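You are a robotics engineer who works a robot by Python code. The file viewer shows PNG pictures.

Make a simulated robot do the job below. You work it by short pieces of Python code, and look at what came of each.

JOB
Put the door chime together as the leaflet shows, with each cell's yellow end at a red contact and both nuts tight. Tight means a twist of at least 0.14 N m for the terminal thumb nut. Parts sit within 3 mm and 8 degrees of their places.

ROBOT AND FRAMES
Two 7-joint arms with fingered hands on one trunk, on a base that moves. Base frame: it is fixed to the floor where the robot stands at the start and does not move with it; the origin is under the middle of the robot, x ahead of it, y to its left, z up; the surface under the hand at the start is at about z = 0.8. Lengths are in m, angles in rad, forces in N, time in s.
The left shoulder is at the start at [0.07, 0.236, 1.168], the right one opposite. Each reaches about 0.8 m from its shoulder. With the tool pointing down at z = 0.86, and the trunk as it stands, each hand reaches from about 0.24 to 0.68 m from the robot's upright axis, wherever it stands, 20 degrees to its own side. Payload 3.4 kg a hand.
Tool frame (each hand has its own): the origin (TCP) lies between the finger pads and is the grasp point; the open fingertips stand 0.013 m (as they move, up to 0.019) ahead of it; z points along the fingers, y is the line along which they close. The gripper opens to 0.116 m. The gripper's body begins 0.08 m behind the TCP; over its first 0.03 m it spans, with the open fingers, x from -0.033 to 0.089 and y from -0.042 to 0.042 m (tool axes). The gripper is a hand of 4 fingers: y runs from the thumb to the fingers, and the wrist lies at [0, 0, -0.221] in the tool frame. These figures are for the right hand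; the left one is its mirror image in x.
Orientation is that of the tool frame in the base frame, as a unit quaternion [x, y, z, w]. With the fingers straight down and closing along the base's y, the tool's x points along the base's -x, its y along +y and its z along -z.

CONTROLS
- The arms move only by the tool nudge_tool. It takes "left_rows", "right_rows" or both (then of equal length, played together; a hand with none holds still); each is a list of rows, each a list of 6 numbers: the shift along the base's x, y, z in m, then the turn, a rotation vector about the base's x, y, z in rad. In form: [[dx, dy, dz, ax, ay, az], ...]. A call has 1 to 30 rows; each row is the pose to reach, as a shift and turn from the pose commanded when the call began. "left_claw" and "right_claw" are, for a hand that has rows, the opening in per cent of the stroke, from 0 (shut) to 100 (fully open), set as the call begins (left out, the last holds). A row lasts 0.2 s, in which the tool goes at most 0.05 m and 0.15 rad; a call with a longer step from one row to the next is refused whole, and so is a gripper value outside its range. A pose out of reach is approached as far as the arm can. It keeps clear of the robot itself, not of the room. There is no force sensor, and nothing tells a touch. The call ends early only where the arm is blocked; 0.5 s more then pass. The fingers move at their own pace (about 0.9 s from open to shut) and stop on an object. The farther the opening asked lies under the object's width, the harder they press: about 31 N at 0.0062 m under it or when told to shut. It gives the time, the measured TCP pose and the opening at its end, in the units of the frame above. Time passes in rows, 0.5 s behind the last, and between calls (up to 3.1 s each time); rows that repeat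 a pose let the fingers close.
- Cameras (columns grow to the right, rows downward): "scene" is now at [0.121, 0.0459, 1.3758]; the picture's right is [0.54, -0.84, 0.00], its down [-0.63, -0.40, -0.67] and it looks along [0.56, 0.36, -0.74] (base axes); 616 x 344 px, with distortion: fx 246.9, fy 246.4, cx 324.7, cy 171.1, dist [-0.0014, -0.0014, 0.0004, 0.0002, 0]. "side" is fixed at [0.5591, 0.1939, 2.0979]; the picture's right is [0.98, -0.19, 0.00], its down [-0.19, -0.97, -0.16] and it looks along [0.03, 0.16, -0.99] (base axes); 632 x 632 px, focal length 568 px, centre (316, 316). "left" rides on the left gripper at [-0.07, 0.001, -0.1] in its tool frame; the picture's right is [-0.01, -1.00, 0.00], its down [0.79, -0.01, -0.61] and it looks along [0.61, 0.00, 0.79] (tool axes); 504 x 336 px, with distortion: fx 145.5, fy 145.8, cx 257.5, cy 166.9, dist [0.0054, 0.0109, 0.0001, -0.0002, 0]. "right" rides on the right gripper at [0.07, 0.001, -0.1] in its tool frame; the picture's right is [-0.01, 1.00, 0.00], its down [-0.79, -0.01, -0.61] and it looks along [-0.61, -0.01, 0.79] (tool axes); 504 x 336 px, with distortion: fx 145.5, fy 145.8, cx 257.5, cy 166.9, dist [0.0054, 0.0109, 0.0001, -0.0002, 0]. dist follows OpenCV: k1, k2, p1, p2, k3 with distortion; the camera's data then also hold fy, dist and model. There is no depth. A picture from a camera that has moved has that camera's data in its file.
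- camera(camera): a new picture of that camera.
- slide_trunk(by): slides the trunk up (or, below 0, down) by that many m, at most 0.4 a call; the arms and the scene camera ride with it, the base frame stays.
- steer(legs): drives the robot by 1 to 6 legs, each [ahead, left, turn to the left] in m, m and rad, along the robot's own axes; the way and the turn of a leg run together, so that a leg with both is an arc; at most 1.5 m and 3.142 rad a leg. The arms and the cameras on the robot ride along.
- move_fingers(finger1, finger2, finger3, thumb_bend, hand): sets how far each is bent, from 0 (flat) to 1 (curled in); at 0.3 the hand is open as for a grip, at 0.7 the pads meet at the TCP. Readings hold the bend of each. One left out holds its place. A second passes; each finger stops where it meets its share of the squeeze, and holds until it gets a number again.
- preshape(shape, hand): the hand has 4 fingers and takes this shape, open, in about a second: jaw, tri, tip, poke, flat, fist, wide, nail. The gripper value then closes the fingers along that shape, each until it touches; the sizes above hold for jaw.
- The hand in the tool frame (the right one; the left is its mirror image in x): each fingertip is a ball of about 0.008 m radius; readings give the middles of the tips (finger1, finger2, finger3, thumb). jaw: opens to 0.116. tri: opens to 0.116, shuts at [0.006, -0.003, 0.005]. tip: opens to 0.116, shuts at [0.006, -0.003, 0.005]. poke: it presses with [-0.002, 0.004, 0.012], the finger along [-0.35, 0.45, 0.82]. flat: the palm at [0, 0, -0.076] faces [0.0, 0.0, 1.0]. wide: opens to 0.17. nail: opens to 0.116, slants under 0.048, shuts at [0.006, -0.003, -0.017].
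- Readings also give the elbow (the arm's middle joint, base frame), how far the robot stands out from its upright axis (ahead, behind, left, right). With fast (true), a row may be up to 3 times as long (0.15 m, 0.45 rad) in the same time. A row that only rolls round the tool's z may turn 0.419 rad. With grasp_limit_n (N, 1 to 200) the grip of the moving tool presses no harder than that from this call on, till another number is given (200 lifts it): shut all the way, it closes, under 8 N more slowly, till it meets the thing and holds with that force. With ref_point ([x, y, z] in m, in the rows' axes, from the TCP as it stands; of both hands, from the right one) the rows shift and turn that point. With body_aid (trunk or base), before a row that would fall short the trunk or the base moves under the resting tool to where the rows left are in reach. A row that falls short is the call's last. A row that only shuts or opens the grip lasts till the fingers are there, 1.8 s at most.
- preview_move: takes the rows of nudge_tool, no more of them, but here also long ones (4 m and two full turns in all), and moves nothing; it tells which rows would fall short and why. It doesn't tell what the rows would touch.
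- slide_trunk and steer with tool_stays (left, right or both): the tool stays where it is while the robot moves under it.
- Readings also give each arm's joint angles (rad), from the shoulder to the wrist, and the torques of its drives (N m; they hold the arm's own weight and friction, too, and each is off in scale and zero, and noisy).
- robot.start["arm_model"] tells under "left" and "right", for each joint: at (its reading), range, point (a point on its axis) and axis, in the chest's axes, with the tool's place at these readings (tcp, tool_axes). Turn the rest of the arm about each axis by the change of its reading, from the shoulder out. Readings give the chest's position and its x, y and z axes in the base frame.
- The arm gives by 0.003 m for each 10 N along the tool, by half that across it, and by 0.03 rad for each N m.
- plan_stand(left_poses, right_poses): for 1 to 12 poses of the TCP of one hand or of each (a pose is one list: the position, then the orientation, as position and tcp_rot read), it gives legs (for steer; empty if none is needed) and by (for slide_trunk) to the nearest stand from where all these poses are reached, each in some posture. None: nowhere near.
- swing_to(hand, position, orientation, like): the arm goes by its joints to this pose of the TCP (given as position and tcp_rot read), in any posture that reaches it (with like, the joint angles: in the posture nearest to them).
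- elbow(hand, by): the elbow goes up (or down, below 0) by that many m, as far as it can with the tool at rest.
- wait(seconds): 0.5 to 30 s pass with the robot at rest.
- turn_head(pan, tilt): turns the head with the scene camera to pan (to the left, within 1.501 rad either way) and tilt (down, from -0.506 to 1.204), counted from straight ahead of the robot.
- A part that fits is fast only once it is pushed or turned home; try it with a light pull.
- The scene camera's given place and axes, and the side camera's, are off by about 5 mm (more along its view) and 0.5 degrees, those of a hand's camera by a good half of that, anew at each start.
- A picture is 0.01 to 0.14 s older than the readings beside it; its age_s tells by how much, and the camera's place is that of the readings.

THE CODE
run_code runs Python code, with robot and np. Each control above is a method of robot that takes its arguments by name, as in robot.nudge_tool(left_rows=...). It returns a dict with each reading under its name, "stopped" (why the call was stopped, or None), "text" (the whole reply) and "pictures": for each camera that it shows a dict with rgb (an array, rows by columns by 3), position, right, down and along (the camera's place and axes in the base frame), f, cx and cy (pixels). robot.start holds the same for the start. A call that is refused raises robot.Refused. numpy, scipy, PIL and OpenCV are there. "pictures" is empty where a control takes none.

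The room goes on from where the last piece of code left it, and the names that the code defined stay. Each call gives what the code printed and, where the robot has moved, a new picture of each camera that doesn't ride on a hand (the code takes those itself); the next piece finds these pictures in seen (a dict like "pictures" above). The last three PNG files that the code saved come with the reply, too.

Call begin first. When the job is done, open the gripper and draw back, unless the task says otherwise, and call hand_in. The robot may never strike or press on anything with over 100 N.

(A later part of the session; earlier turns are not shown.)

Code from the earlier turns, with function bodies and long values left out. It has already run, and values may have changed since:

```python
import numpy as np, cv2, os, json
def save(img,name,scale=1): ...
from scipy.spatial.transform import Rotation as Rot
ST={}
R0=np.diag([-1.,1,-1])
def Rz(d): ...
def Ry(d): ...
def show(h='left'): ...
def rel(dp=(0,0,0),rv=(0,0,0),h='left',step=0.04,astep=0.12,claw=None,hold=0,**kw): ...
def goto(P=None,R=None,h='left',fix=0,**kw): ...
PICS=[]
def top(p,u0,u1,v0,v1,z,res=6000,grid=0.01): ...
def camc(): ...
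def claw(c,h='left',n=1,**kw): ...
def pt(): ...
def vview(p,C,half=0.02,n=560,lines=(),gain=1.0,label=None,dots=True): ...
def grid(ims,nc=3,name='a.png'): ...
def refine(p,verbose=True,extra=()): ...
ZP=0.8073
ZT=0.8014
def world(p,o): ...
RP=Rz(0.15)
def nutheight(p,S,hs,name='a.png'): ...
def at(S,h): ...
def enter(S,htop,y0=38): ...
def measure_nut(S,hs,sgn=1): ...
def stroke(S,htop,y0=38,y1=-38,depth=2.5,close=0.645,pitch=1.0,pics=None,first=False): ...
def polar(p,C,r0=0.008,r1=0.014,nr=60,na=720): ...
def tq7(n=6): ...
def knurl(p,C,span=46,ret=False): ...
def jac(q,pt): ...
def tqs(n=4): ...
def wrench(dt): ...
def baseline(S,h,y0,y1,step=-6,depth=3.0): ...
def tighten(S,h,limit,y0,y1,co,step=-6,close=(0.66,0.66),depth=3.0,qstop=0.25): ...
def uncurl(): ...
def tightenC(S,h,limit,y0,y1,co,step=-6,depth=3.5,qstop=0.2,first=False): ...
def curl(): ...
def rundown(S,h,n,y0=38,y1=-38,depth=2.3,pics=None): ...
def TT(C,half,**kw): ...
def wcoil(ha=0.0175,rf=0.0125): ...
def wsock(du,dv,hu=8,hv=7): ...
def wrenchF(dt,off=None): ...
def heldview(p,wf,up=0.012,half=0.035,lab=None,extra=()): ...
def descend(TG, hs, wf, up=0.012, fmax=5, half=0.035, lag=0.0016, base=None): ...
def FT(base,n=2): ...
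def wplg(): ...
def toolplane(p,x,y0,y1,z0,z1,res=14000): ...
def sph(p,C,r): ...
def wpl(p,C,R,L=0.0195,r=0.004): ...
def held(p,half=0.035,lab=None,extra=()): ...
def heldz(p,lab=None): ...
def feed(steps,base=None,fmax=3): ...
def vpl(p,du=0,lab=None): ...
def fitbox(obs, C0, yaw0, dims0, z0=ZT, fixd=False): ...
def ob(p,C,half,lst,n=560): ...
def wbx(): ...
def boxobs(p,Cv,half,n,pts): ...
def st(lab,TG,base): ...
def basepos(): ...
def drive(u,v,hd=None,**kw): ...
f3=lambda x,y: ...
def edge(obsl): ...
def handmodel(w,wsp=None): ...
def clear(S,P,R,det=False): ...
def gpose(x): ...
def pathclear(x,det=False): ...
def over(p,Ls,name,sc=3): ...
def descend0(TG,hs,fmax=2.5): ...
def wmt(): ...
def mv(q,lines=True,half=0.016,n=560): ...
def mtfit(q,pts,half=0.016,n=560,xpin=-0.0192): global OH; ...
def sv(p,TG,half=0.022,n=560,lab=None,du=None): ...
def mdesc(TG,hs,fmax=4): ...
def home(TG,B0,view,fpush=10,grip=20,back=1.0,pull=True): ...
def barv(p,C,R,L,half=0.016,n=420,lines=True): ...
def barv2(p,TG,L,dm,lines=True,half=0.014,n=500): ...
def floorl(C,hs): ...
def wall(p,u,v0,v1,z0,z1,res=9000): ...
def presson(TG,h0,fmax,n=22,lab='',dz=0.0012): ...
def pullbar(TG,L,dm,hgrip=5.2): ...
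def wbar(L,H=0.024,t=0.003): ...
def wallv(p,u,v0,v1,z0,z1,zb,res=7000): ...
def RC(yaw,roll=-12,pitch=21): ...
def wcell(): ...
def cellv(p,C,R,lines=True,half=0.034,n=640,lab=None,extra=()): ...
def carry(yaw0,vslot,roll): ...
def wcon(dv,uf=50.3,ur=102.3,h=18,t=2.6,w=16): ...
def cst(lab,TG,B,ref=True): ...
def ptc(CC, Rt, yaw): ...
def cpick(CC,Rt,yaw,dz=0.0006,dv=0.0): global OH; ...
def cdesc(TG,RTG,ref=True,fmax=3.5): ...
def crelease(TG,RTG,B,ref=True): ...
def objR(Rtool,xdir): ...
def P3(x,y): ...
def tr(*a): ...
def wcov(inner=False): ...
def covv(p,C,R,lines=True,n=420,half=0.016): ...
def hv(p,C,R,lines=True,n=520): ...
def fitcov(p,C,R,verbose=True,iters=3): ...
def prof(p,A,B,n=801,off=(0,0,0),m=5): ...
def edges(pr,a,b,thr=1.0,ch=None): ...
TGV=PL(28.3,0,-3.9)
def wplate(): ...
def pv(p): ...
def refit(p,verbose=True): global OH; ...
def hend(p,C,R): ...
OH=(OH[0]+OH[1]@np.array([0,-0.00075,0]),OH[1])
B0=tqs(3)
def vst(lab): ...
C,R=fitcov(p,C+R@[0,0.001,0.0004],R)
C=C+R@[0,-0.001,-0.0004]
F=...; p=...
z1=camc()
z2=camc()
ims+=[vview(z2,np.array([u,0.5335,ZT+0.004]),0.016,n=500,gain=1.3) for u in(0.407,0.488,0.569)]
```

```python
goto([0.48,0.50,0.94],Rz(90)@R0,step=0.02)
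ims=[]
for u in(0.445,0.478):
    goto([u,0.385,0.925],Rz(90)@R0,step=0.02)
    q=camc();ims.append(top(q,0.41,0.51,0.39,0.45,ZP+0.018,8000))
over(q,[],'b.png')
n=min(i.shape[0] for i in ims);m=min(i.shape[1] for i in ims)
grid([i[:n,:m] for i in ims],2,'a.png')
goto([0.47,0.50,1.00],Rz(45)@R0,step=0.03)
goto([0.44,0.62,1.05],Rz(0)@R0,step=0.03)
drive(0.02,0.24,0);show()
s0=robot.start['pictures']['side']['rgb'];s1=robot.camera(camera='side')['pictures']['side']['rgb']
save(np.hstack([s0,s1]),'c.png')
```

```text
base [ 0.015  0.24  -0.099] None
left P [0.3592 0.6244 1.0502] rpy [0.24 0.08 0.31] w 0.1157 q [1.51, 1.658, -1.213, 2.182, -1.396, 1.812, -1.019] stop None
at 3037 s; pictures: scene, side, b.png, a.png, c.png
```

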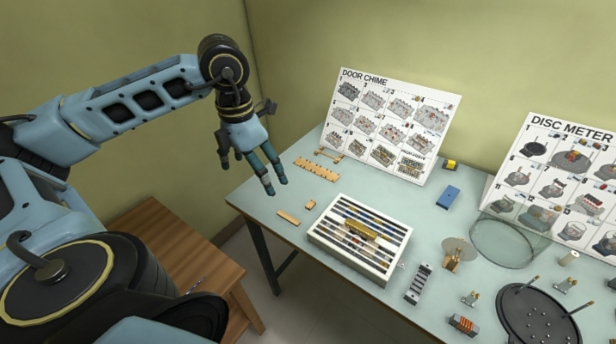

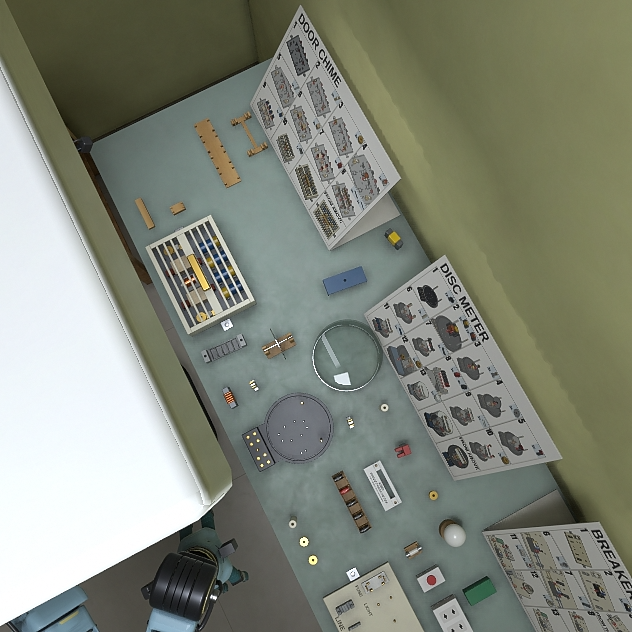

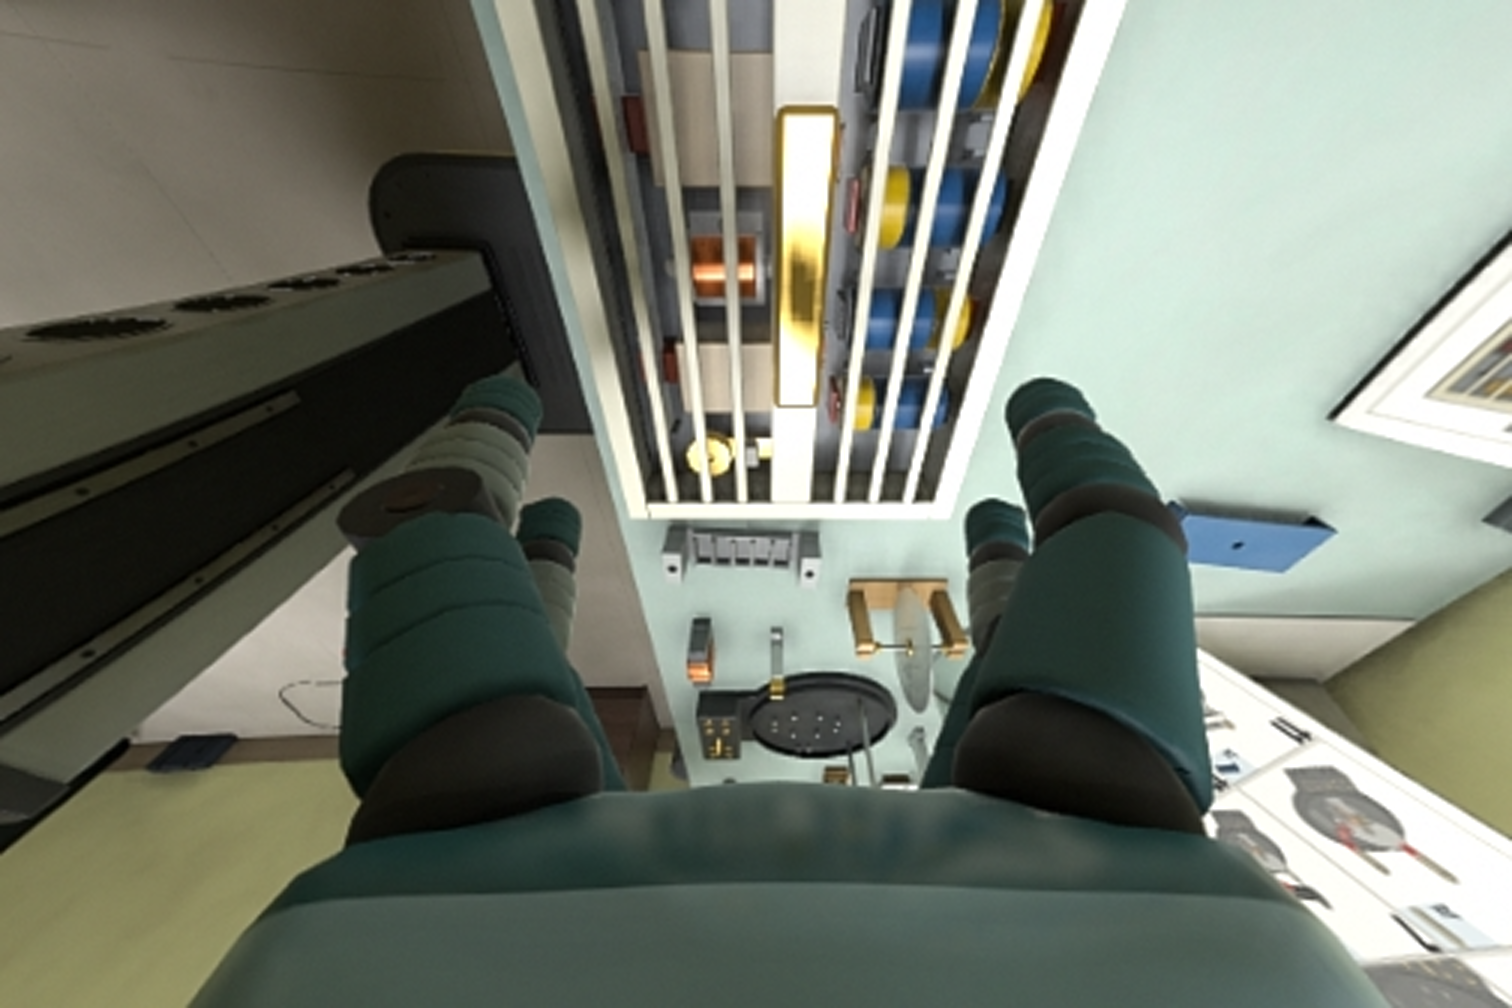

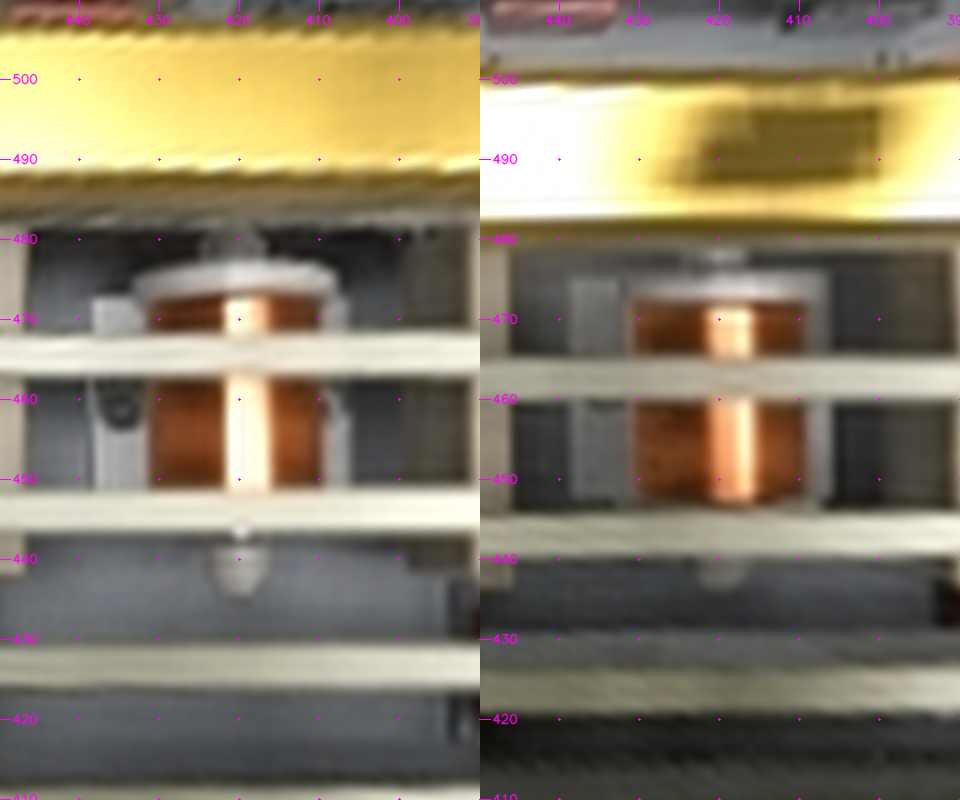

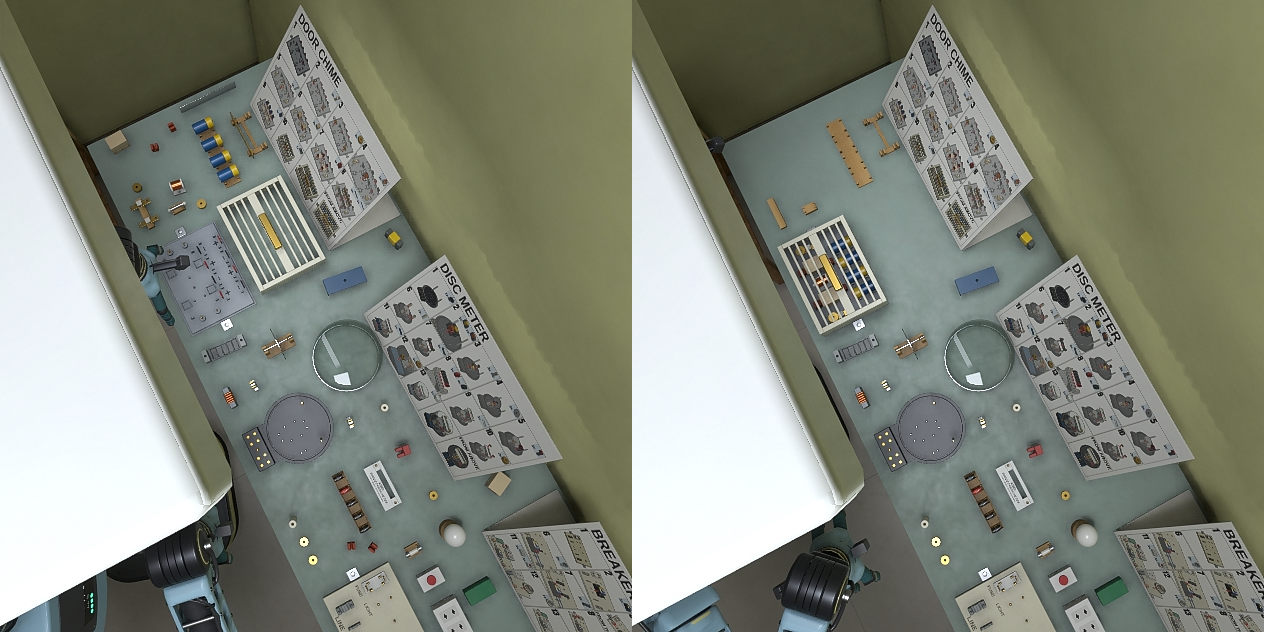

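```python
c=[x for x in PICS if x.get('name')=='left' and 'tool' in x and abs(x['tool'][0][0]-0.46)<0.003 and abs(x['tool'][0][1]-0.43)<0.003 and abs(x['tool'][0][2]-0.895)<0.003]
qa=refine(c[-1])
qb=[x for x in PICS if x.get('name')=='left' and 'tool' in x and abs(x['tool'][0][0]-0.445)<0.003 and abs(x['tool'][0][1]-0.385)<0.003][-1]
ims=[top(x,0.425,0.495,0.395,0.445,ZP+0.018,11000,0.005) for x in(qa,qb)]
n=min(i.shape[0] for i in ims);m=min(i.shape[1] for i in ims)
grid([i[:n,:m] for i in ims],2,'a.png')
print(ST['left_width'],ST.get('right_width'))
```

```text
refine 8 [-0.7  -0.42 -0.4 ] [-0.01  0.08 -0.  ]
0.1157 0.1159
at 3037 s; pictures: a.png
```

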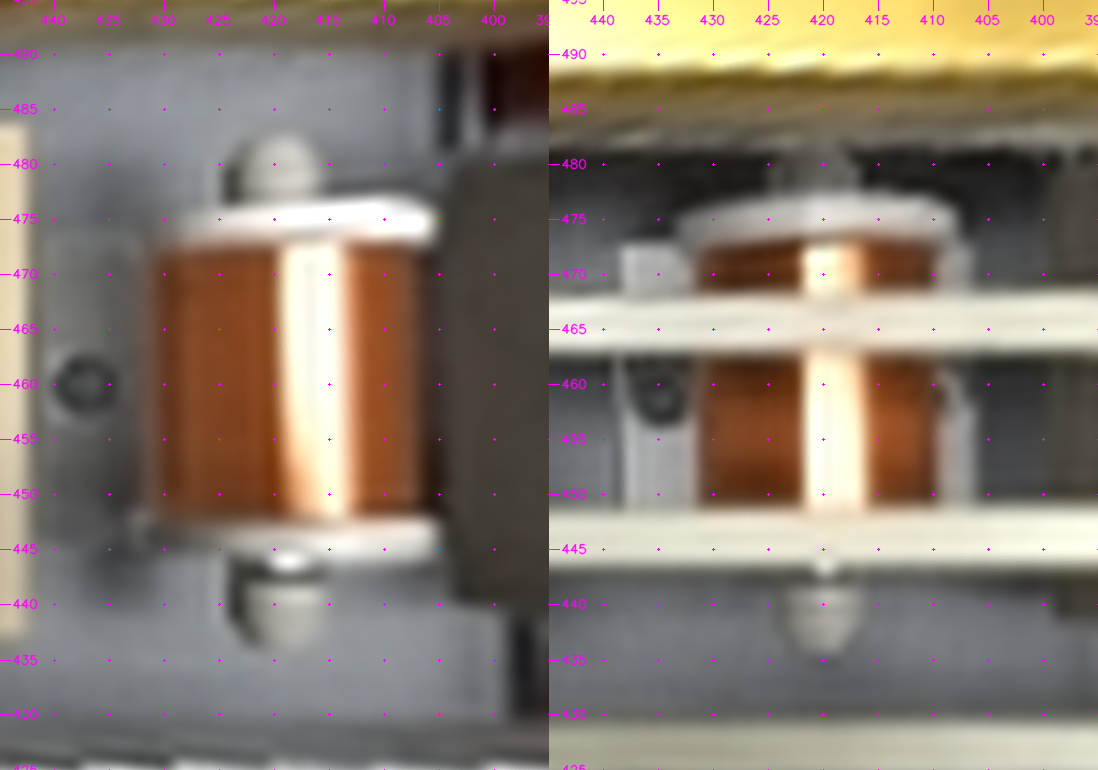

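Request:
hand_in()

```text
Handed in.
```

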